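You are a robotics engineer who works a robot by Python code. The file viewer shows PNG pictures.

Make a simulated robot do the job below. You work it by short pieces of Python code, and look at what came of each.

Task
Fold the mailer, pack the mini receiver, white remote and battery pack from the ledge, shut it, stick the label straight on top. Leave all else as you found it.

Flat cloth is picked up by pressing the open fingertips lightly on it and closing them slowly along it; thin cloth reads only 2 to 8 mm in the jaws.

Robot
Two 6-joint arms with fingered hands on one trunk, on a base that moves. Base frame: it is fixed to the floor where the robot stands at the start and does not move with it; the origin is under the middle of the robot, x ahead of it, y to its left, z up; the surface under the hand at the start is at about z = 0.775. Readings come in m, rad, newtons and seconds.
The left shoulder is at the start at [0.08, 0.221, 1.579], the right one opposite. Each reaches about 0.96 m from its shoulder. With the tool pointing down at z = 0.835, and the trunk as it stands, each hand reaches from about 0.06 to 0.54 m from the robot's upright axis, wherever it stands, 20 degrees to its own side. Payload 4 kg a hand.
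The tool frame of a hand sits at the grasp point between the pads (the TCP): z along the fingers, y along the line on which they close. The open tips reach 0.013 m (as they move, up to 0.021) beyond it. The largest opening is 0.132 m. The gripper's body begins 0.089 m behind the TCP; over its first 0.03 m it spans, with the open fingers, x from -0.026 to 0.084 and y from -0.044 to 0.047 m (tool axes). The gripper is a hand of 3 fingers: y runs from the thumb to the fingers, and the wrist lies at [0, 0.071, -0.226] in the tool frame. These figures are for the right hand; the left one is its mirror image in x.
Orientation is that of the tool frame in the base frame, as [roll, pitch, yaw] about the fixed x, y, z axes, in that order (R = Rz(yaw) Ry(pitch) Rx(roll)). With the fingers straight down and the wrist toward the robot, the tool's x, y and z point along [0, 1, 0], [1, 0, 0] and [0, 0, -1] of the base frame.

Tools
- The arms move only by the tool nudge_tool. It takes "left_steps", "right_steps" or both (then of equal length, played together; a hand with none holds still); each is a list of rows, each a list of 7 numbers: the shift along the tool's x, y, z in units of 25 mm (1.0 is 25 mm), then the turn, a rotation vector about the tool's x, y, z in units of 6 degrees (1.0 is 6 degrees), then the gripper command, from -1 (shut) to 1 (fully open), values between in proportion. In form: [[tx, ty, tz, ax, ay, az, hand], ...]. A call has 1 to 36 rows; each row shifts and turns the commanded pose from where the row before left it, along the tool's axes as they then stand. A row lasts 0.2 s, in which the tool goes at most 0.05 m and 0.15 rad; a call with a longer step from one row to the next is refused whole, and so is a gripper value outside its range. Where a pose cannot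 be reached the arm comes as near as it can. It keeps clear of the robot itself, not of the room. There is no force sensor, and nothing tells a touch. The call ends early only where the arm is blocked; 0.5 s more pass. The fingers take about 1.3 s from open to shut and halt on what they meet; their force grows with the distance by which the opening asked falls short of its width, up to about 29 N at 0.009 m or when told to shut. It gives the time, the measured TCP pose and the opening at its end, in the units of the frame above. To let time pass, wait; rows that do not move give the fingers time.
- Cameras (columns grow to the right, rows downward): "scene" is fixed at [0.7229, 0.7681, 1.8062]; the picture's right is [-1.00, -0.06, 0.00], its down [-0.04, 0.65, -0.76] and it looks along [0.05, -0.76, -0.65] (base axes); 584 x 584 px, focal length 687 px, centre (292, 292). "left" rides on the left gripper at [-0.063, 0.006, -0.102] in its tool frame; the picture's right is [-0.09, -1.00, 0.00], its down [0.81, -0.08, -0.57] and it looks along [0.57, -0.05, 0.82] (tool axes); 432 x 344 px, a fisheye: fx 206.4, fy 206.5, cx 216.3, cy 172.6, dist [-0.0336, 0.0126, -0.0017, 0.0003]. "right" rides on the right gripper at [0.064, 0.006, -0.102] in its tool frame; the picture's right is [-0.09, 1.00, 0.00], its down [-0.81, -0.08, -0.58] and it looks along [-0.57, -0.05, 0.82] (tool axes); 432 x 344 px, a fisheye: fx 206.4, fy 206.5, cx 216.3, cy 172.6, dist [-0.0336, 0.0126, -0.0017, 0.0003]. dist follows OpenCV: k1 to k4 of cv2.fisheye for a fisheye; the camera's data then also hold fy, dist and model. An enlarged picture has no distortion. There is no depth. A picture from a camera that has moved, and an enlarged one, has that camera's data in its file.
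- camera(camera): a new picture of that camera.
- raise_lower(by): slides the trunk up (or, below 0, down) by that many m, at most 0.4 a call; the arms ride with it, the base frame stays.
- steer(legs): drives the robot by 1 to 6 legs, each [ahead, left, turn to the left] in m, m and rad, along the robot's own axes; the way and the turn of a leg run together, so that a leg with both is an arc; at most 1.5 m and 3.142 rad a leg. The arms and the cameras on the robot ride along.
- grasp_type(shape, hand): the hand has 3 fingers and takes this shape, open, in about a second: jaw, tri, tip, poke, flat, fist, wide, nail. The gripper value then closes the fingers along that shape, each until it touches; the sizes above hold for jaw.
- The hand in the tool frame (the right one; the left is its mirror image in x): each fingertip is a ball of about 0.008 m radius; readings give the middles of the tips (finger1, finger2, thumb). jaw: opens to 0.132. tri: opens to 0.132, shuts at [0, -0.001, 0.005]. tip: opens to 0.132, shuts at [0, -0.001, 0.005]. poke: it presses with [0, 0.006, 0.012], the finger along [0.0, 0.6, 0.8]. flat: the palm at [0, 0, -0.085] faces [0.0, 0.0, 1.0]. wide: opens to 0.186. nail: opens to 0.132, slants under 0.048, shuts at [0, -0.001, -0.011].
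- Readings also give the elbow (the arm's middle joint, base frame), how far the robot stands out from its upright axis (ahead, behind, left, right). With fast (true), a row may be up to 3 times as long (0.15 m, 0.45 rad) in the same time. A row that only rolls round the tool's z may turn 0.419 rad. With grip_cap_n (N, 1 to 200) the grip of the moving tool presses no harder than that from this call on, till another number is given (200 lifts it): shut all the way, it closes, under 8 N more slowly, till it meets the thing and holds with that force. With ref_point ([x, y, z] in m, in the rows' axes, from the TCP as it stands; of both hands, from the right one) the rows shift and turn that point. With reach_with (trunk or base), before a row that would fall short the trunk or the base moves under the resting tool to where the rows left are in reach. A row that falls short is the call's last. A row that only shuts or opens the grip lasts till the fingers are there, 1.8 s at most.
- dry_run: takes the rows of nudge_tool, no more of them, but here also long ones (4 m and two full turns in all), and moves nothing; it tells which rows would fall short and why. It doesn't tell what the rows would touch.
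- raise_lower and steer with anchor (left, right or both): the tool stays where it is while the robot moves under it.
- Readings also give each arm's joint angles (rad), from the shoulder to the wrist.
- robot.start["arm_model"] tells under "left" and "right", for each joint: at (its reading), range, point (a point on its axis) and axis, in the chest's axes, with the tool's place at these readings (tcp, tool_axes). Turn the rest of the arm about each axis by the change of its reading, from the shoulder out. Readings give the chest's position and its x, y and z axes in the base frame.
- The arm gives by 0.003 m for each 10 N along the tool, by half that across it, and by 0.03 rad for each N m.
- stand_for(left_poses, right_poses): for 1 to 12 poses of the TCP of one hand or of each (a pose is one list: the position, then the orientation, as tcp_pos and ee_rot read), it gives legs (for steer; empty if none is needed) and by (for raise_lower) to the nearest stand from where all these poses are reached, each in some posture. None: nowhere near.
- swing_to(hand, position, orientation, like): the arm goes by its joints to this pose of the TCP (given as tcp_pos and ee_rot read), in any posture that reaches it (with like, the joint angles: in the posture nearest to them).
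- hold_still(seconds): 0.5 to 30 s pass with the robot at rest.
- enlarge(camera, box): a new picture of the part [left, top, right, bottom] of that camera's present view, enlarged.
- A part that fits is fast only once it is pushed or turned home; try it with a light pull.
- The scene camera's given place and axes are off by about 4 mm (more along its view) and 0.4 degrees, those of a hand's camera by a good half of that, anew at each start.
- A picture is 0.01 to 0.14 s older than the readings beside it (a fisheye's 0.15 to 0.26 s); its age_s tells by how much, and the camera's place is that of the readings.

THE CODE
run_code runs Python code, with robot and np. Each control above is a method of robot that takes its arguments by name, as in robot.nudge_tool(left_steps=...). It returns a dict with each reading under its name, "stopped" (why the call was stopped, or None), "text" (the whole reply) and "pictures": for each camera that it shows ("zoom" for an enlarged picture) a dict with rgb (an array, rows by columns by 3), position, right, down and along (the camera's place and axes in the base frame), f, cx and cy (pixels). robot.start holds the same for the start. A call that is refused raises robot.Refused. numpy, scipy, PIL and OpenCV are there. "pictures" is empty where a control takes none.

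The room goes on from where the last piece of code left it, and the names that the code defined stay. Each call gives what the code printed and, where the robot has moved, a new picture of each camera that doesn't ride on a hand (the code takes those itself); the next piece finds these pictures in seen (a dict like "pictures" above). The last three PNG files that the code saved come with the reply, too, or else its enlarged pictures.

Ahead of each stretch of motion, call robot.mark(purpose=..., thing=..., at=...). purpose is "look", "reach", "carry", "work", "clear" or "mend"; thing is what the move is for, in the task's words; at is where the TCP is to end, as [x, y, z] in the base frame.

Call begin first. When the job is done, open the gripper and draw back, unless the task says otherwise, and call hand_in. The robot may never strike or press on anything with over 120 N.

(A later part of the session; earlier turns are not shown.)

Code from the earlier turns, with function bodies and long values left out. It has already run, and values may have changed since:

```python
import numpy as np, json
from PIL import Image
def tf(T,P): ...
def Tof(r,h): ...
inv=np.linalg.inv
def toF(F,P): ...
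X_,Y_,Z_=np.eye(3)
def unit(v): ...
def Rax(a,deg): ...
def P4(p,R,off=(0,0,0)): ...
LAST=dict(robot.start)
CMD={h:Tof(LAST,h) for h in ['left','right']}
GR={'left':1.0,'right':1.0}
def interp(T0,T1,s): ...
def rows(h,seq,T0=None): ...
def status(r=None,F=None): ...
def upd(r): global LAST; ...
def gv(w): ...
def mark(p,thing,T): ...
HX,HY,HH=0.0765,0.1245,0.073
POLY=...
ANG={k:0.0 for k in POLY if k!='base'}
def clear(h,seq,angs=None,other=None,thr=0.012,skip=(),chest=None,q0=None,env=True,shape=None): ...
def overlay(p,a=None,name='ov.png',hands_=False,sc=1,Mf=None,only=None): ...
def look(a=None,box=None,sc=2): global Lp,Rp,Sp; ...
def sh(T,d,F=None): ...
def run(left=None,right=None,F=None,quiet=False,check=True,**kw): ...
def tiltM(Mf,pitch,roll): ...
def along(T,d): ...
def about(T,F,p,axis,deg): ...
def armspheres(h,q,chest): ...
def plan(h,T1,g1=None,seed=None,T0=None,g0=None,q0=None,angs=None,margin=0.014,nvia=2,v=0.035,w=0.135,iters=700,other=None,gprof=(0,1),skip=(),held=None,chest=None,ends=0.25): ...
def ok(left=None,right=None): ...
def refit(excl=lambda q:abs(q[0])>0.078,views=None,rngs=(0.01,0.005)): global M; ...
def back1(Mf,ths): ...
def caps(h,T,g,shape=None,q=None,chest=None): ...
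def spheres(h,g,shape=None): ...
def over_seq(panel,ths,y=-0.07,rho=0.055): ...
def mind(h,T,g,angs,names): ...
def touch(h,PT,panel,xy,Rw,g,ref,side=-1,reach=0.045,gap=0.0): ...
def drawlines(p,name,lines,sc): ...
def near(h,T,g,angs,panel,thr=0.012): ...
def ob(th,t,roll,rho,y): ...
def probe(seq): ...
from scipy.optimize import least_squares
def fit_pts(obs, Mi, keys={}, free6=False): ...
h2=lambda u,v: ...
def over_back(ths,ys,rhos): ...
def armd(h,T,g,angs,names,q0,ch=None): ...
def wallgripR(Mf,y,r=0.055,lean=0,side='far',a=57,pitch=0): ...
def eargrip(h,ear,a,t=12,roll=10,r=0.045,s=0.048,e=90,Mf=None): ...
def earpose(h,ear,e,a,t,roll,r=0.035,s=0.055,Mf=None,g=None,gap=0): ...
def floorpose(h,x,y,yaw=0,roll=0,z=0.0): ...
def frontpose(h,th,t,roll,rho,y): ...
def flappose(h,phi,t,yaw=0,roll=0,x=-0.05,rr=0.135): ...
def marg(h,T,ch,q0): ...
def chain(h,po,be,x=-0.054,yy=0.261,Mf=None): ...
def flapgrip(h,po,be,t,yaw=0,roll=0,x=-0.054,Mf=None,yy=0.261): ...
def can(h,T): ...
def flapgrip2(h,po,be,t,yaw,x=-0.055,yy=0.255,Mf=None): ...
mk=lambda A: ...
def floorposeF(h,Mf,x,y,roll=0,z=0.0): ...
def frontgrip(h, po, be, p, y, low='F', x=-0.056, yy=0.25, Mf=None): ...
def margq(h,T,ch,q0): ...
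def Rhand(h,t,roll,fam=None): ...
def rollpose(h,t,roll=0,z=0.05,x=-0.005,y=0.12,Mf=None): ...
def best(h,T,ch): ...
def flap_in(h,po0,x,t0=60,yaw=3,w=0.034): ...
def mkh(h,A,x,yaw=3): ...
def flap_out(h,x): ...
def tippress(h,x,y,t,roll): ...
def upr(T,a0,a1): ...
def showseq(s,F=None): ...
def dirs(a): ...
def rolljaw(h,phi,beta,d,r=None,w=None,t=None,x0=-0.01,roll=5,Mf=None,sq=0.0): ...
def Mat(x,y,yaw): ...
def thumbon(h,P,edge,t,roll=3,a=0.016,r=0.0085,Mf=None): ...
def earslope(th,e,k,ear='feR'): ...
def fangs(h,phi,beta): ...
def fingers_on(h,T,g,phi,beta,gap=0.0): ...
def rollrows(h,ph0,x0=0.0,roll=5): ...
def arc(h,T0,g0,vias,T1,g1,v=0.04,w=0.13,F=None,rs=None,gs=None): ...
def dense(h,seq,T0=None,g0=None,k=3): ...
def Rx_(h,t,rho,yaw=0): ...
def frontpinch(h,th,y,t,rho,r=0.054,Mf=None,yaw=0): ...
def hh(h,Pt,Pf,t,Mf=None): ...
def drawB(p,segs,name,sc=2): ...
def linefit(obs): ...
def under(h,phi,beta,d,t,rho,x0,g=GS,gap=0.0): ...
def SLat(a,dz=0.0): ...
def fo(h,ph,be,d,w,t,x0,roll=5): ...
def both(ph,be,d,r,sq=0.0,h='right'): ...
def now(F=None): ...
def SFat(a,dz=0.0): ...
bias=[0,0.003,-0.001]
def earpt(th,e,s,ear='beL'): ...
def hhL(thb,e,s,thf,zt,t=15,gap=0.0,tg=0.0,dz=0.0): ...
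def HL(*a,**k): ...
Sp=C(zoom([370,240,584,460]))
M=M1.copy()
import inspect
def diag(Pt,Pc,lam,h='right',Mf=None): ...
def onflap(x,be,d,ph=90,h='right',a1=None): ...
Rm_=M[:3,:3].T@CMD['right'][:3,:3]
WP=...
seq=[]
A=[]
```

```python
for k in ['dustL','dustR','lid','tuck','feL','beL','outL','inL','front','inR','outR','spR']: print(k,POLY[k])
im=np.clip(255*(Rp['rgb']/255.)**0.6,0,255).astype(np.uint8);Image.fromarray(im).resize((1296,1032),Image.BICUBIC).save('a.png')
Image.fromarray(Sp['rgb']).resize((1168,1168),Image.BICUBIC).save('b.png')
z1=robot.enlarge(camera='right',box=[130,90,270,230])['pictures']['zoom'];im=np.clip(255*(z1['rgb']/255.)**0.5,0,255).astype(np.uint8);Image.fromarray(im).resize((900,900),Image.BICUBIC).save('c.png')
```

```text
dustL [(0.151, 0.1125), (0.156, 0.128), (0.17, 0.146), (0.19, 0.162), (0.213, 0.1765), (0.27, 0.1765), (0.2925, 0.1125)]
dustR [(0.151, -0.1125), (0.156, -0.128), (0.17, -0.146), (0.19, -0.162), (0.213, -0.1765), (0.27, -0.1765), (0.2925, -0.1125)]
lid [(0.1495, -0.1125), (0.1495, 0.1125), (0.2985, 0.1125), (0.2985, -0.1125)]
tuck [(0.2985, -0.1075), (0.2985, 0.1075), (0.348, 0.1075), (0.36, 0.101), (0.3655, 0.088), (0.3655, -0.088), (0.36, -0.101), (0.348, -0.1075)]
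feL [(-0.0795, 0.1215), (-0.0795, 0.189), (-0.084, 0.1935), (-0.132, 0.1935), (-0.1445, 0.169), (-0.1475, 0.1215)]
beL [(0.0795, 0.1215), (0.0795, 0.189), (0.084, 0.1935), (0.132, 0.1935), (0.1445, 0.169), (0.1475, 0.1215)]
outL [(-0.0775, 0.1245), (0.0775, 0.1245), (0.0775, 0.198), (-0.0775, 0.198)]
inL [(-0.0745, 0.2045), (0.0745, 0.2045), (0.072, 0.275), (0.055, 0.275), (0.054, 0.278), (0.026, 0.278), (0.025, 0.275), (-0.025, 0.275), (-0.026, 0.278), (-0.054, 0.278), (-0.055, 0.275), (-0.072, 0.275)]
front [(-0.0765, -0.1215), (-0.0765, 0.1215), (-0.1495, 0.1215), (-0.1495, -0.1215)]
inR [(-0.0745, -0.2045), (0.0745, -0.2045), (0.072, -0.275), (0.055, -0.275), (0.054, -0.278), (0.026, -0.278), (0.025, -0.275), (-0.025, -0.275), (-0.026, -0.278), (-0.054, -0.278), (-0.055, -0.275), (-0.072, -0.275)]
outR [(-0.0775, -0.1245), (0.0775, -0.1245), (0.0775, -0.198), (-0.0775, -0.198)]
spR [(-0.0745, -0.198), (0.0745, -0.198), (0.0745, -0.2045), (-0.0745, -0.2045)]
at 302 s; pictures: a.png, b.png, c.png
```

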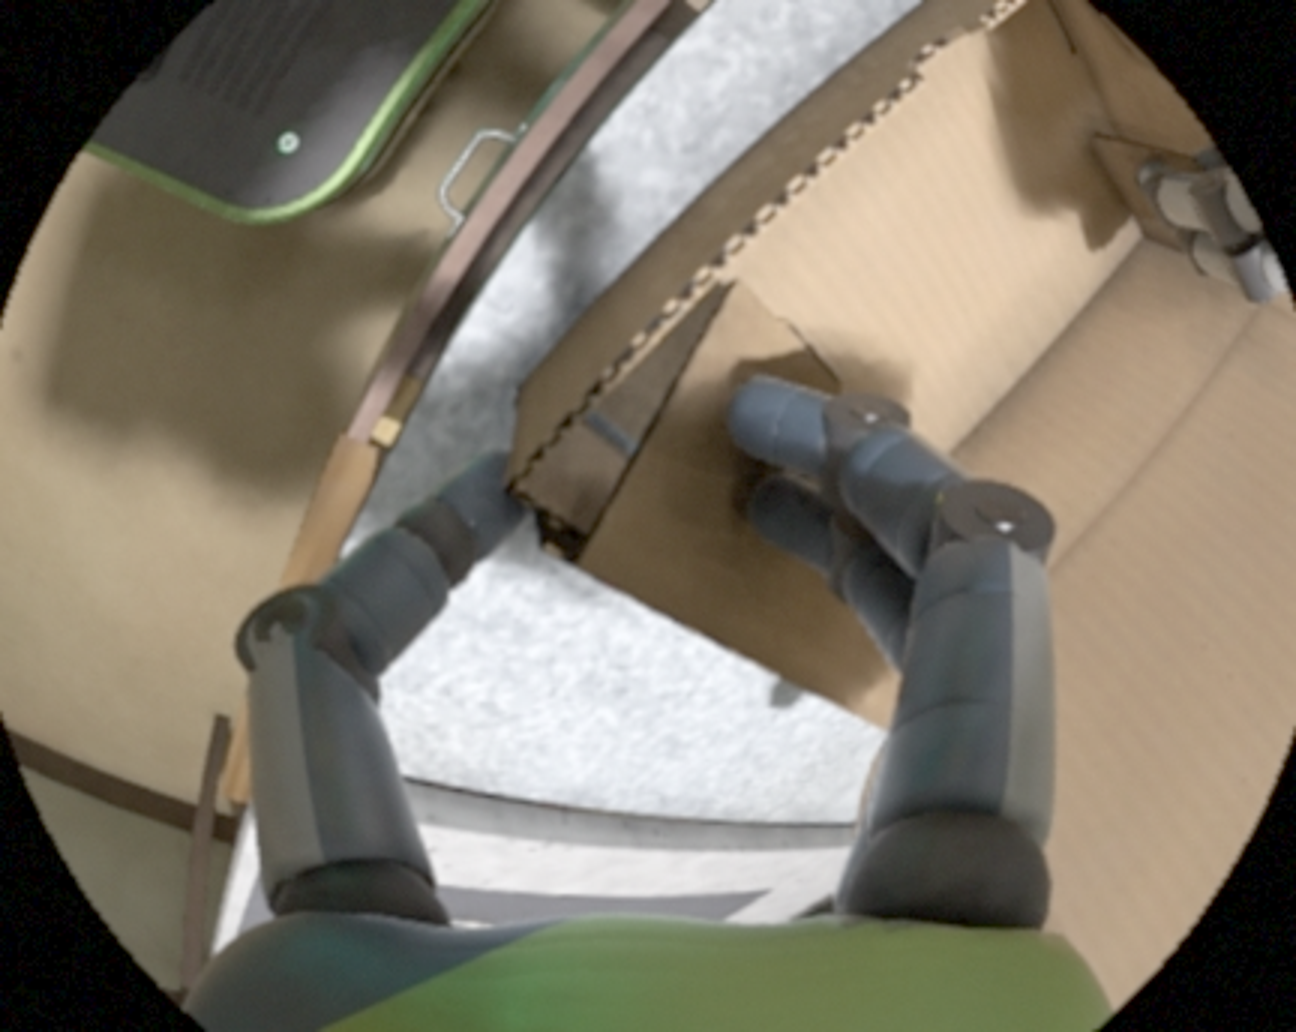

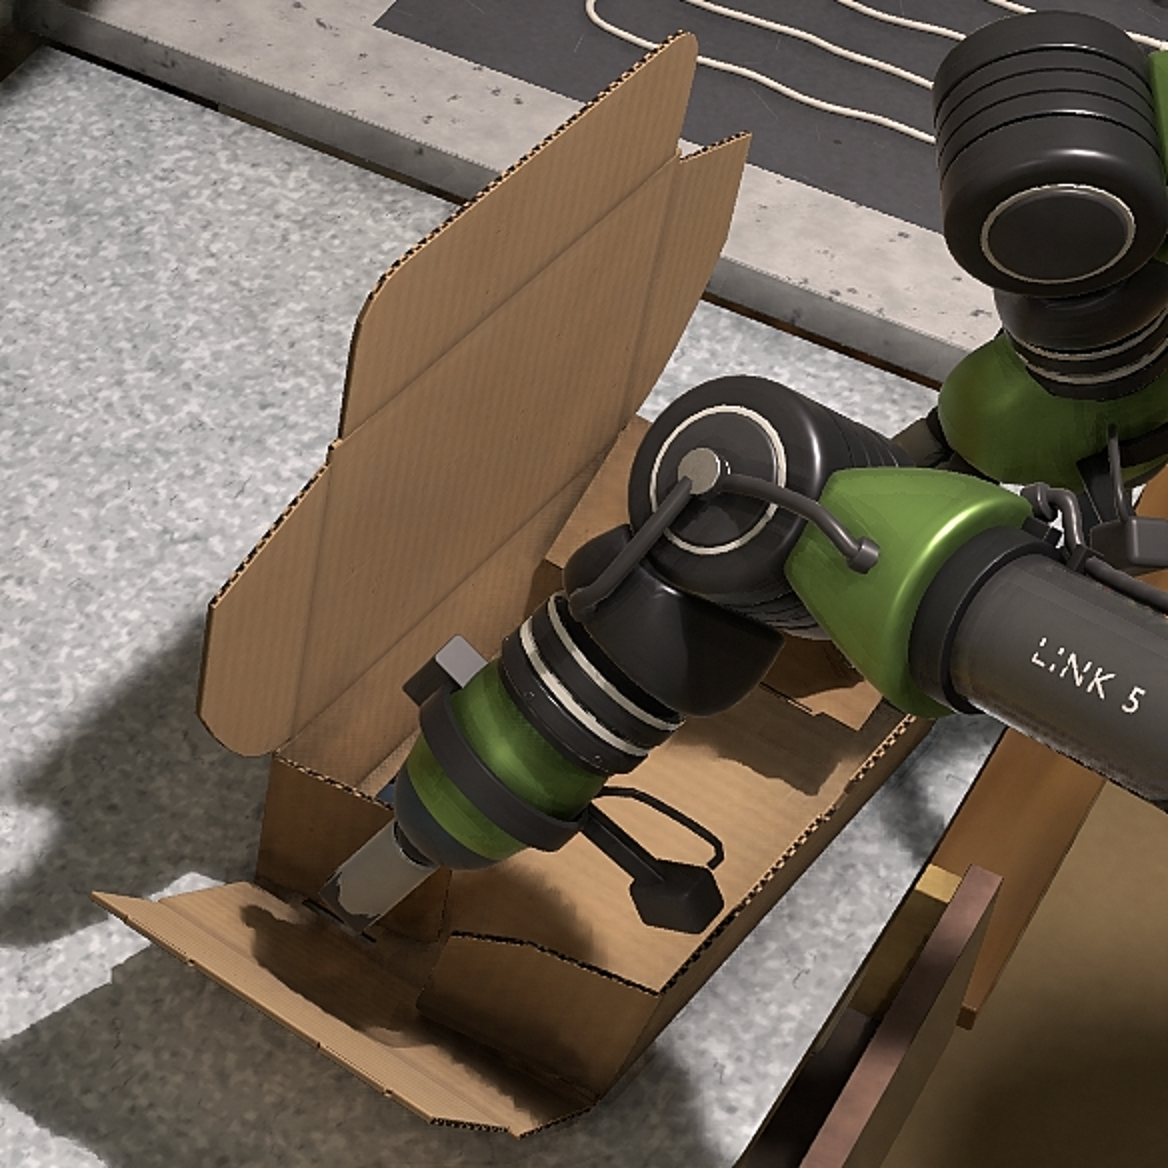

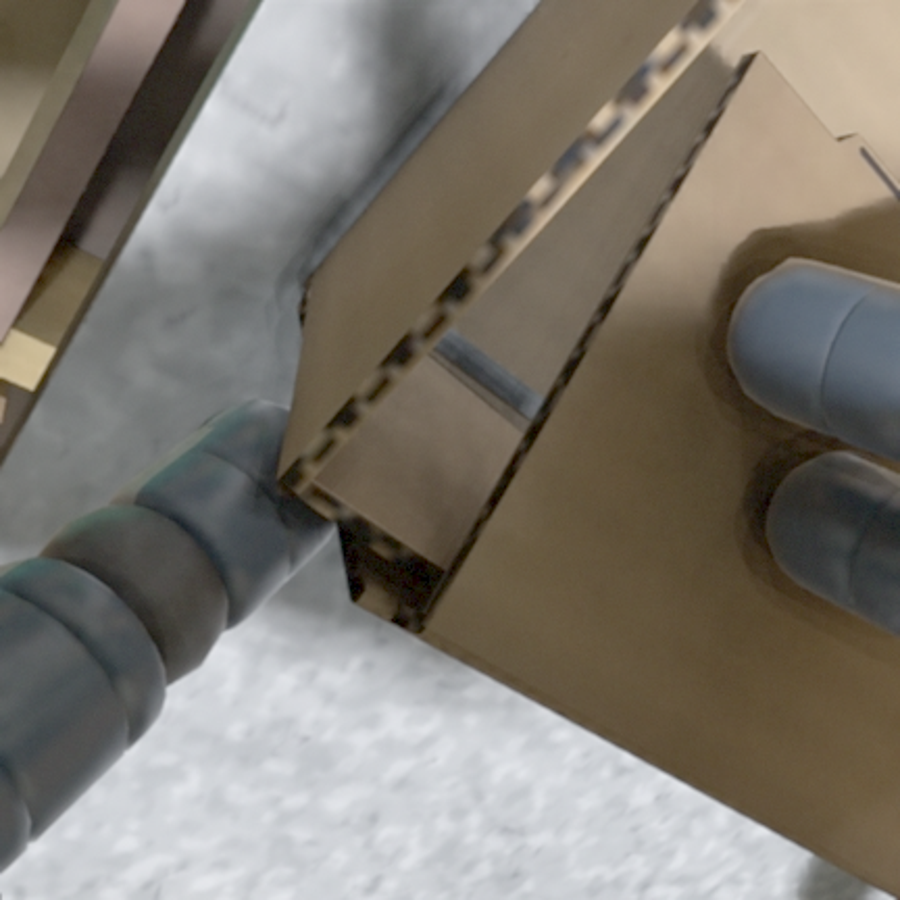

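```python
h3=lambda u,v:(u/3,v/3)
obs=[(Sp,'dustL',(0.27,0.1765),h2(211,605)),(Sp,'dustR',(0.27,-0.1765),h2(751,133)),(Sp,'lid',(0.2985,0.1125),h2(331,448)),(Sp,'lid',(0.2985,-0.1125),h2(680,152)),
 (Sp,'beL',(0.1475,0.1215),h2(276,757)),(Sp,'feL',(-0.1475,0.1215),h2(660,993)),(Sp,'feL',(-0.132,0.1935),h2(452,934)),(Sp,'feL',(-0.1445,0.169),h2(527,941)),
 (Sp,'inL',(0.072,0.275),h2(92,893)),(Sp,'inL',(-0.072,0.275),h2(431,1120)),(Sp,'outL',(-0.0775,0.198),h2(517,1134)),(Sp,'base',(-0.0775,0.1245),h2(597,1100)),
 (Sp,'inR',(0.072,-0.275),h2(547,560)),(Sp,'inR',(-0.072,-0.275),h2(859,730)),
 (Rp,'front',(-0.1495,-0.1215),h3(511,489)),(Rp,'base',(-0.0775,-0.1225),h3(520,390)),(Rp,'inR',(-0.072,-0.275),h3(733,281)),(Rp,'inR',(-0.0745,-0.2045),h3(580,559)),(Rp,'outR',(-0.0775,-0.198),h3(548,548))]
Mn,an=fit_pts(obs,M,{k:ANG[k] for k in ['front','back','feL','outL','outR','spR','inR']},False)
print(toF(M,Mn[:3,3]))
Mn2,an2=fit_pts(obs,M,{k:ANG[k] for k in ['front','back','feL','outL','outR','spR','inR']},True)
status(F=Mn)
a=dict(ANG,**an);overlay(Sp,a,'s.png',sc=2,Mf=Mn);overlay(Rp,a,'r.png',sc=3,Mf=Mn);overlay(Lp,a,'l.png',sc=2,Mf=Mn)
```

```text
res [[0.8, 0.5], [-0.4, 0.3], [0.5, 0.7], [-1.3, -0.6], [-1.5, -1.3], [-0.2, -0.3], [-0.3, -0.4], [0.3, 0.6], [-3.5, 0.1], [0.4, 0.2], [0.5, -2.8], [-1.9, 0.5], [-3.2, -1.3], [0.1, 0.6], [-1.3, 2.3], [0.3, -0.8], [-0.5, -0.7], [-4.0, 0.0], [-0.2, -0.8]] (array([-0.065 , -0.126 , -0.0005]), np.float64(-7.37)) [ 0.  0. -0.] {'front': np.float64(78.2), 'back': np.float64(91.2), 'feL': np.float64(69.7), 'outL': np.float64(35.9), 'outR': np.float64(88.2), 'spR': np.float64(38.7), 'inR': np.float64(83.3)}
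[0.0026 0.0129 0.    ]
res [[0.5, 0.7], [0.0, 0.1], [0.3, 0.8], [-1.1, -0.8], [-1.4, -1.0], [0.1, -0.5], [-0.3, -0.4], [0.4, 0.6], [-4.0, 0.2], [0.1, -0.1], [0.7, -2.9], [-1.4, 0.6], [-2.6, -0.7], [1.0, 0.8], [-0.8, 2.1], [0.4, -1.6], [-0.3, -1.8], [-3.2, 0.2], [0.2, -0.2]] (array([-0.0658, -0.1248,  0.001 ]), np.float64(-7.41)) [ 0.0015 -0.0006  0.005 ] {'front': np.float64(78.1), 'back': np.float64(91.3), 'feL': np.float64(69.6), 'outL': np.float64(35.9), 'outR': np.float64(87.9), 'spR': np.float64(41.6), 'inR': np.float64(81.5)}
left tcp [0.0249 0.1114 0.0466] meas-cmd(mm) [ 1.3 -1.7  3.6] ang 0.55 w 0.0081 tips [[0.0154, 0.1014, 0.0397], [0.0369, 0.1053, 0.0497], [0.0264, 0.1179, 0.0448]]
right tcp [-0.0713 -0.1058  0.0687] meas-cmd(mm) [-2.9 -4.7  2.7] ang 0.36 w 0.0413 tips [[-0.0654, -0.0809, 0.0701], [-0.0427, -0.0903, 0.0724], [-0.0883, -0.1261, 0.0585]]
stopped None clock 301.7
at 302 s; pictures: s.png, r.png, l.png
```

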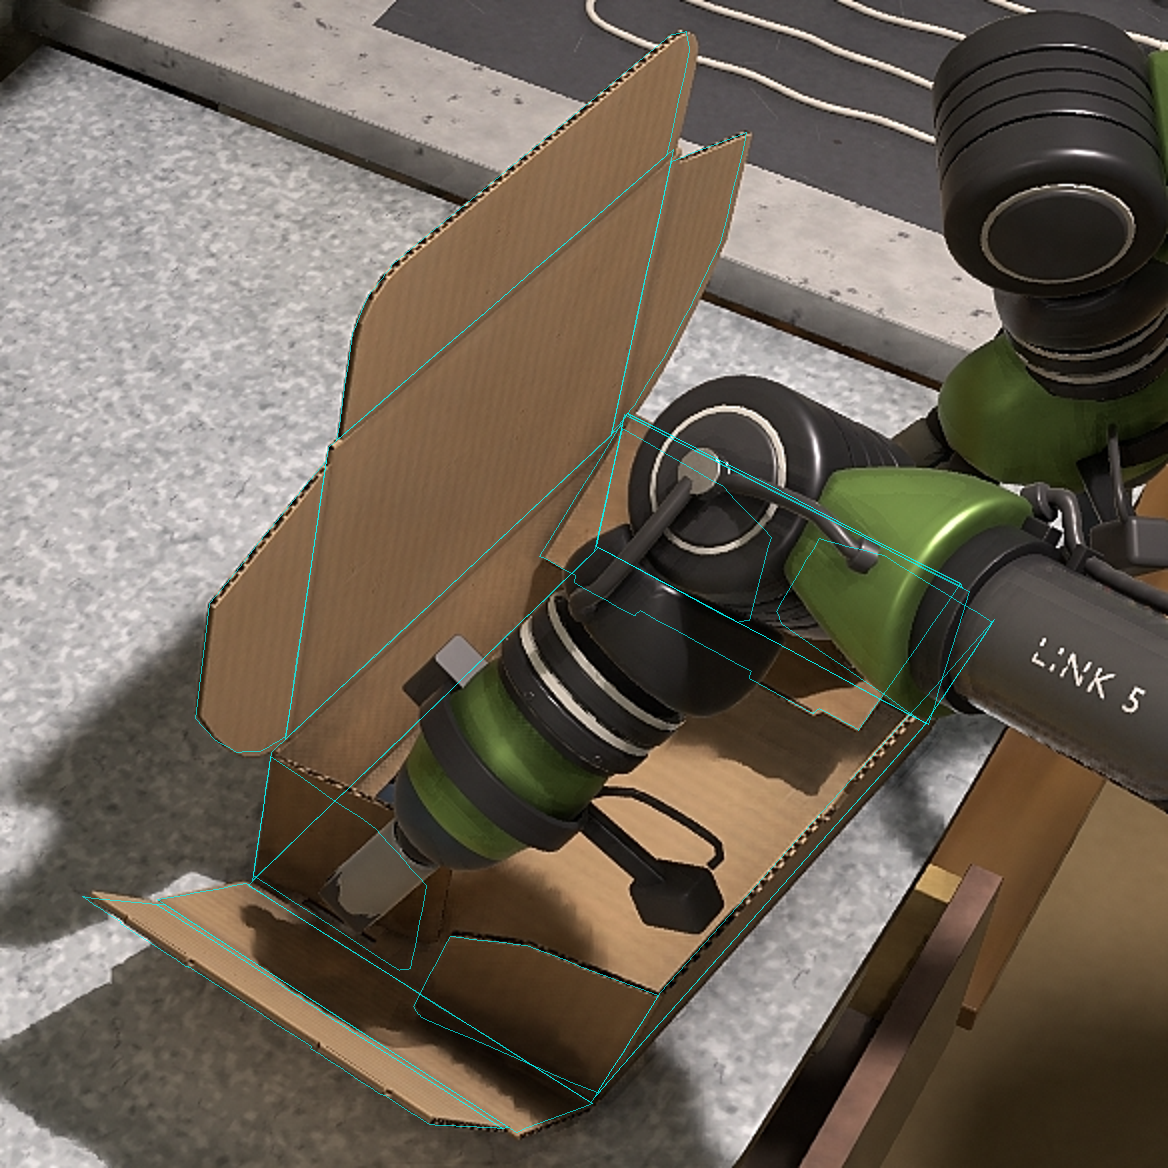

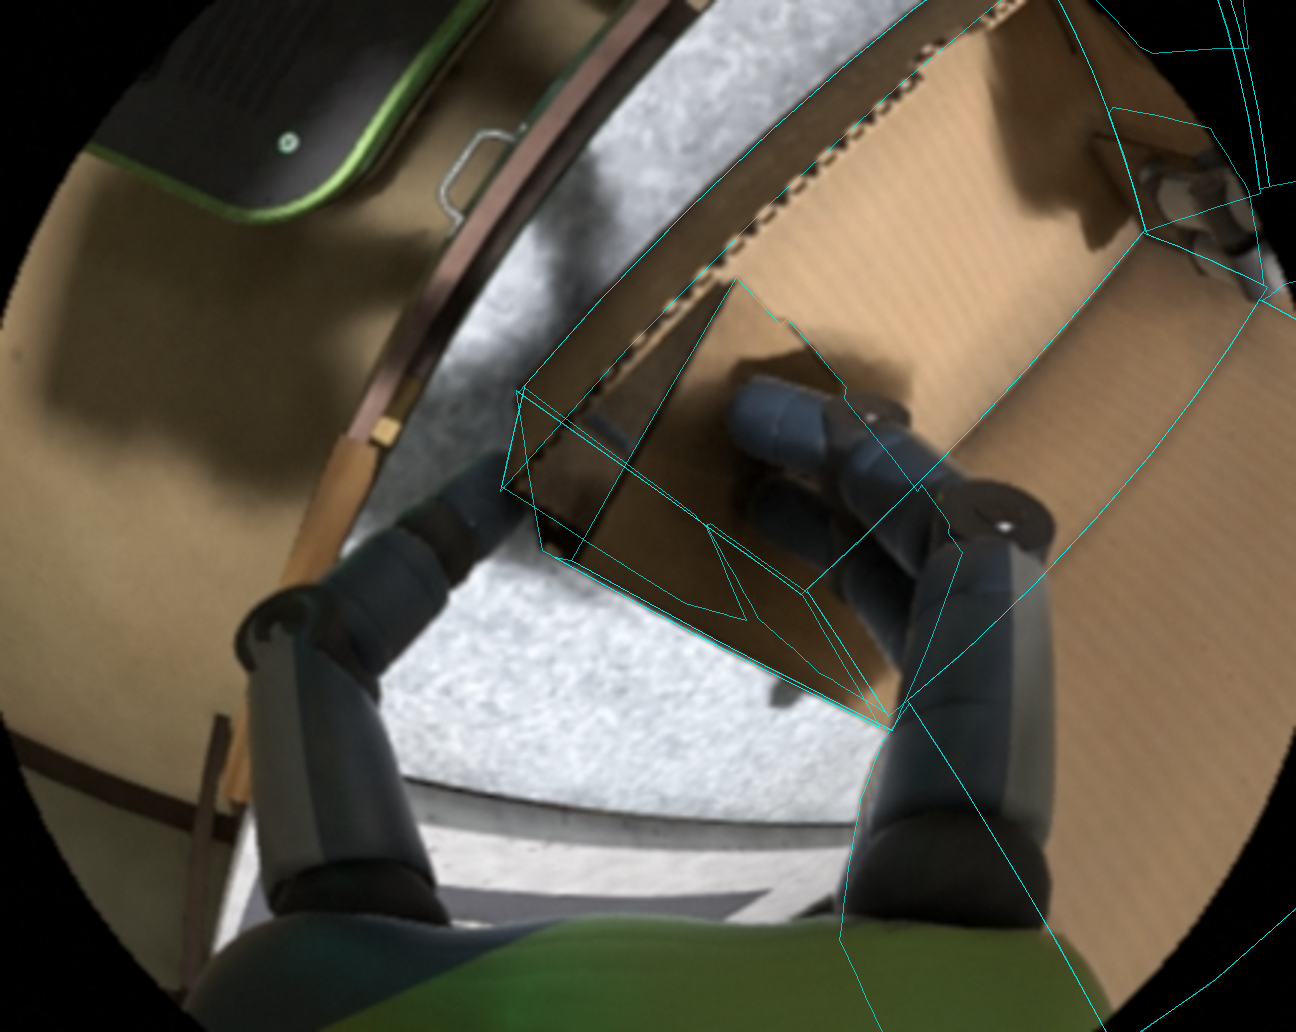

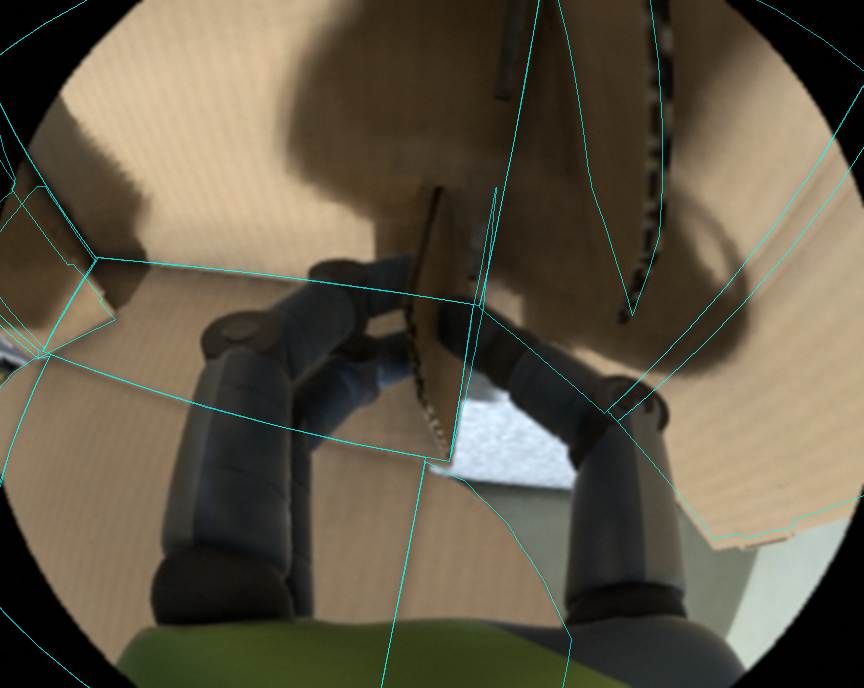

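```python
TLn=sh(Mn@inv(M)@CMD['left'],[0,-0.002,0],Mn)
M=Mn;ANG.update(an);ANG['beL']=92
Pc=onflap(-0.038,114,.036)
print(Pc)
WP=[([-0.094,-0.133,0.057],Pc+[-0.002,-0.003,0],-2,114,78),
    ([-0.101,-0.132,0.057],Pc+[-0.001,-0.002,0],-2,114,78),
    ([-0.106,-0.127,0.057],Pc,-2,114,78),
    ([-0.107,-0.119,0.057],Pc,-2,114,78),
    ([-0.106,-0.111,0.057],Pc,-2,114,78),
    ([-0.102,-0.108,0.057],Pc,-2,114,78)]
seq=[];A=[]
for Pt,Pc_,lam,be,fr in WP:
    T,g=diag(Pt,Pc_,lam);seq.append((sh(T,bias,M),g));A.append(dict(ANG,front=fr,outR=90,spR=40,inR=be-40))
    print(toF(M,T[:3,3]).round(3),round(g,2),toF(M,tf(T,[0,0.071,-0.226])).round(3),{k:round(v*1000) for k,v in mind('right',T,g,A[-1],['front','outR','spR','inR','lid','dustR','feR']).items()})
sl=[(interp(CMD['left'],TLn,min(1,i/4)),-1) for i in range(1,7)]
clear('right',seq,A,other=sl,thr=0.03,skip=('outR','spR','inR','feR','beR','front'))
print(np.linalg.norm(np.array(rows('right',seq))[:,3:6],axis=1).round(2),GR['right'])
print(ok(sl,seq))
```

```text
[-0.038  -0.0823  0.0711]
[-0.072 -0.105  0.069] -0.17 [-0.062 -0.081  0.304] {'front': 5, 'outR': 11, 'spR': 19, 'inR': 0, 'lid': 95, 'dustR': 102, 'feR': 5, 'table': 48}
[-0.075 -0.104  0.069] -0.07 [-0.061 -0.078  0.304] {'front': 8, 'outR': 17, 'spR': 24, 'inR': 0, 'lid': 94, 'dustR': 101, 'feR': 8, 'table': 48}
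[-0.076 -0.1    0.069] -0.03 [-0.059 -0.074  0.303] {'front': 10, 'outR': 21, 'spR': 28, 'inR': 1, 'lid': 92, 'dustR': 100, 'feR': 10, 'table': 52}
[-0.076 -0.096  0.069] -0.08 [-0.058 -0.072  0.304] {'front': 10, 'outR': 22, 'spR': 29, 'inR': 1, 'lid': 92, 'dustR': 100, 'feR': 10, 'table': 52}
[-0.075 -0.092  0.069] -0.14 [-0.058 -0.071  0.304] {'front': 9, 'outR': 24, 'spR': 30, 'inR': 1, 'lid': 91, 'dustR': 100, 'feR': 12, 'table': 51}
[-0.073 -0.09   0.069] -0.21 [-0.058 -0.071  0.304] {'front': 5, 'outR': 22, 'spR': 28, 'inR': 1, 'lid': 92, 'dustR': 101, 'feR': 11, 'table': 48}
right 6 rows; max err 0.0000 margins [1.38 1.12 1.05 2.68 0.01 2.69] maxstep 0.10 q_end [-0.49 -0.01  0.    1.49 -0.   -1.98  0.07]
  
[0.7  0.79 0.77 0.83 0.77 0.14] -0.27940958574970043
['every row is in reach']
True
at 302 s; pictures: scene
```

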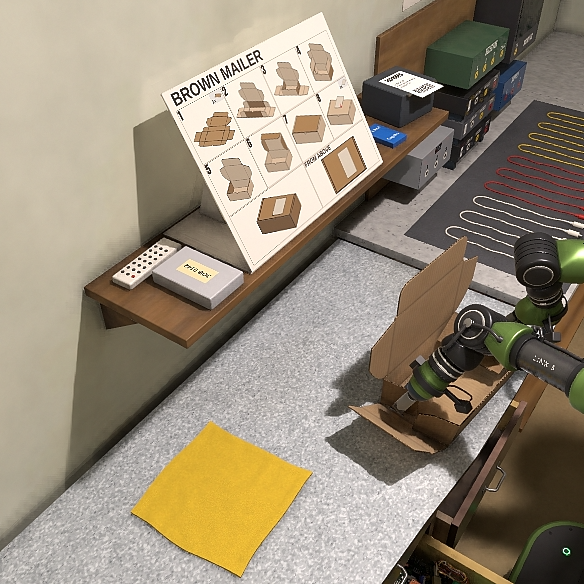

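```python
seq=[]
for i,(Pt,Pc_,lam,be,fr) in enumerate(WP):
    Pt=np.array(Pt)+[0,0,-0.001*i];T,g=diag(Pt,Pc_,lam-0.4*i);seq.append((sh(T,bias,M),g))
clear('right',seq,A,other=sl,thr=0.03,skip=('outR','spR','inR','feR','beR','front'))
mark('mend','mailer front wall',seq[-1][0])
run(left=sl[:3],right=seq[:3],F=M,grip_cap_n=18)
tt=toF(M,tf(Tof(LAST,'right'),LAST['right_fingertips']))[2]
if tt[0]<-0.101:
    run(left=sl[3:],right=seq[3:],F=M,grip_cap_n=18)
ANG.update(A[-1])
look(ANG,[330,230,560,460])
```

```text
right 6 rows; max err 0.0000 margins [1.36 1.11 1.04 2.68 0.03 2.69] maxstep 0.11 q_end [-0.51 -0.05  0.    1.53 -0.02 -1.91  0.11]
  
left tcp [0.0252 0.1191 0.0462] meas-cmd(mm) [-0.4 -2.3  3.2] ang 0.36 w 0.0094 tips [[0.0151, 0.1096, 0.0395], [0.0362, 0.1111, 0.05], [0.0254, 0.1248, 0.0454]]
right tcp [-0.078  -0.0985  0.0678] meas-cmd(mm) [-1.7 -1.4  1.3] ang 0.22 w 0.0685 tips [[-0.057, -0.0632, 0.0703], [-0.0355, -0.076, 0.0738], [-0.1084, -0.1265, 0.0552]]
stopped None clock 303.6
chest tilt [-0.001  -0.0002]
left tcp [0.0273 0.1214 0.0452] meas-cmd(mm) [ 1.1 -2.7  2.2] ang 0.36 w 0.0094 tips [[0.0163, 0.1129, 0.0378], [0.0391, 0.1123, 0.0491], [0.0277, 0.1271, 0.0434]]
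right tcp [-0.0743 -0.0899  0.068 ] meas-cmd(mm) [-0.7 -2.9  3.2] ang 0.07 w 0.038 tips [[-0.061, -0.0684, 0.0693], [-0.0417, -0.0848, 0.0732], [-0.0928, -0.1018, 0.0599]]
stopped None clock 304.9
chest tilt [-0.0011 -0.0002]
at 306 s; pictures: scene, s.png, l.png, r.png
```

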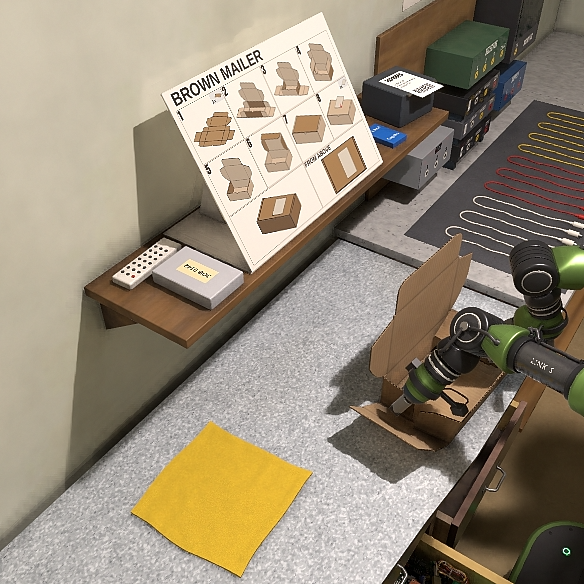

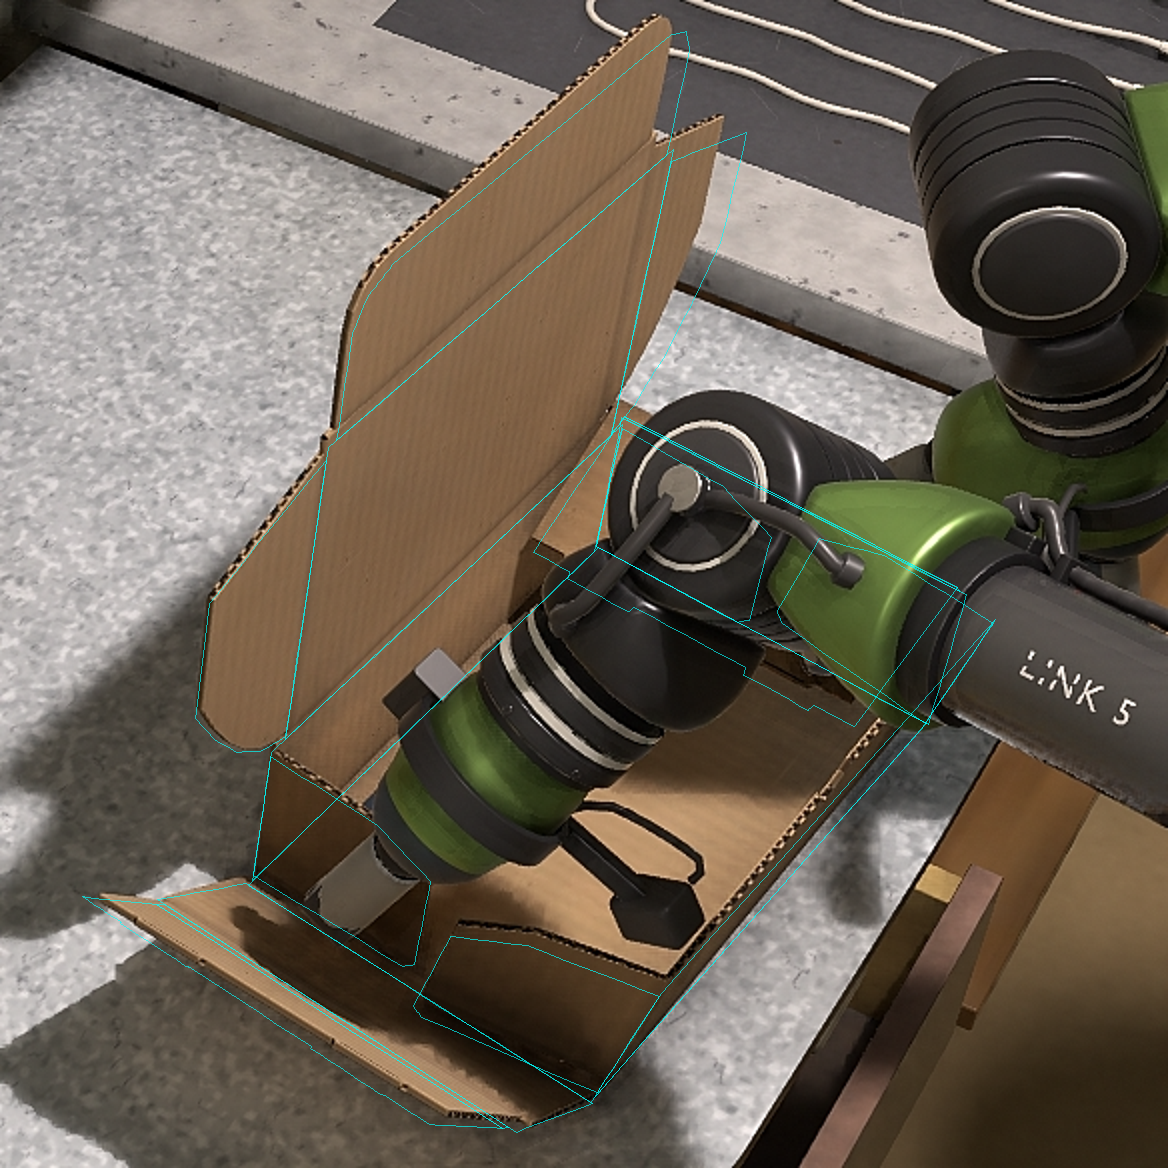

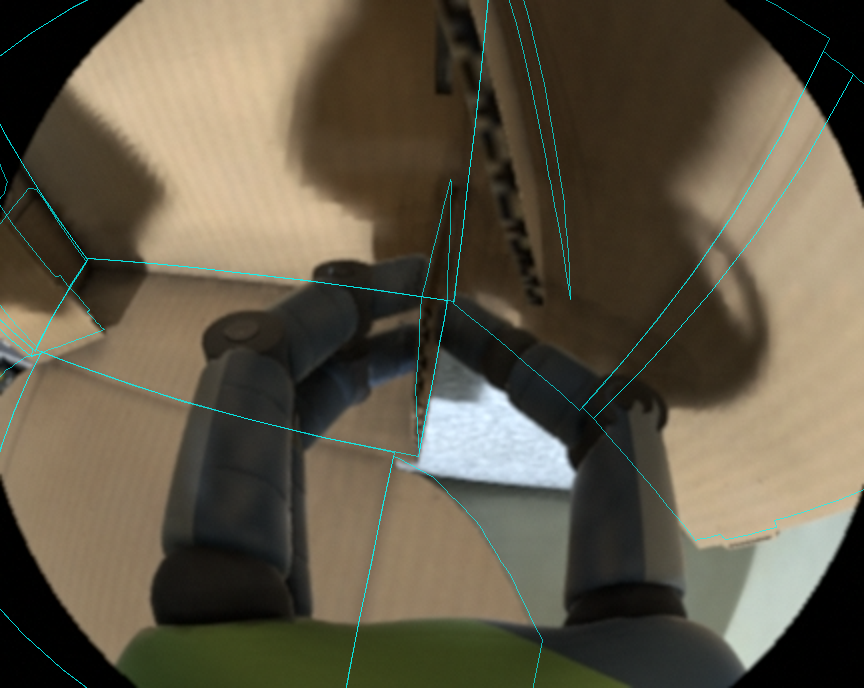

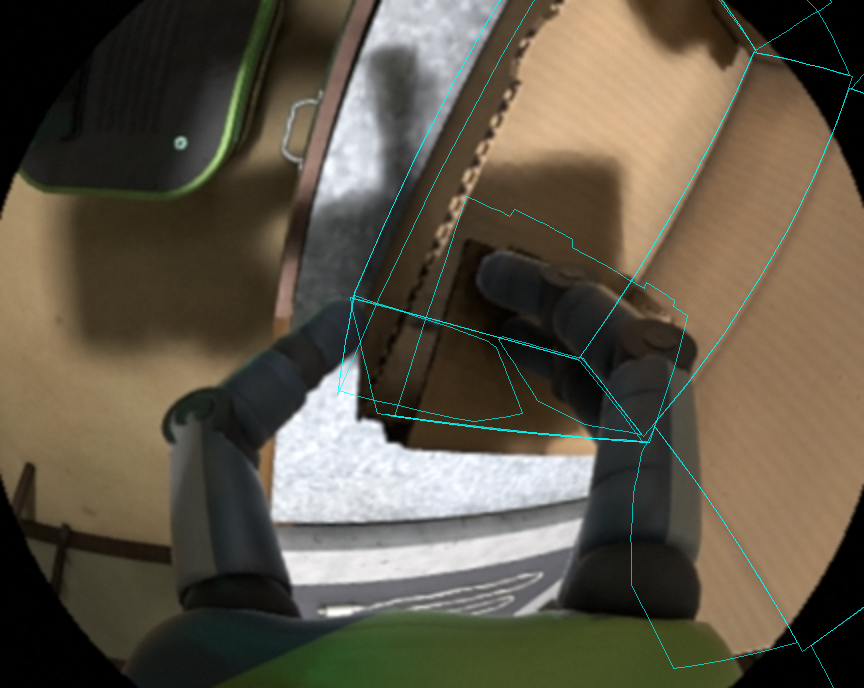

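```python
r=upd(robot.hold_still(seconds=0.5));status(F=M);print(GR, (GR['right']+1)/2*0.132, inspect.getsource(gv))
look(ANG,[330,230,560,460])
im=np.clip(255*(Rp['rgb']/255.)**0.55,0,255).astype(np.uint8);Image.fromarray(im).resize((1296,1032),Image.BICUBIC).save('a.png')
Image.fromarray(Sp['rgb']).resize((1168,1168),Image.BICUBIC).save('b.png')
im=np.clip(255*(Lp['rgb']/255.)**0.55,0,255).astype(np.uint8);Image.fromarray(im).resize((1296,1032),Image.BICUBIC).save('c.png')
```

```text
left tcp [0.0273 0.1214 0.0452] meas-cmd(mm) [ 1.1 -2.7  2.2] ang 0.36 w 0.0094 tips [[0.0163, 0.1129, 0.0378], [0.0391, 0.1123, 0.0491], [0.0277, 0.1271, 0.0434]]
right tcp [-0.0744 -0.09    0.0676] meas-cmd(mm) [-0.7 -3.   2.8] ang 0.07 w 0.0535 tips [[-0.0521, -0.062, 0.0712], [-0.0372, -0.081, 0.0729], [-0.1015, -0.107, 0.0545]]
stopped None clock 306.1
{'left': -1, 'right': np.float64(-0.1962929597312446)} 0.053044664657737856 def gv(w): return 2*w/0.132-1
at 306 s; pictures: scene, a.png, b.png, c.png
```

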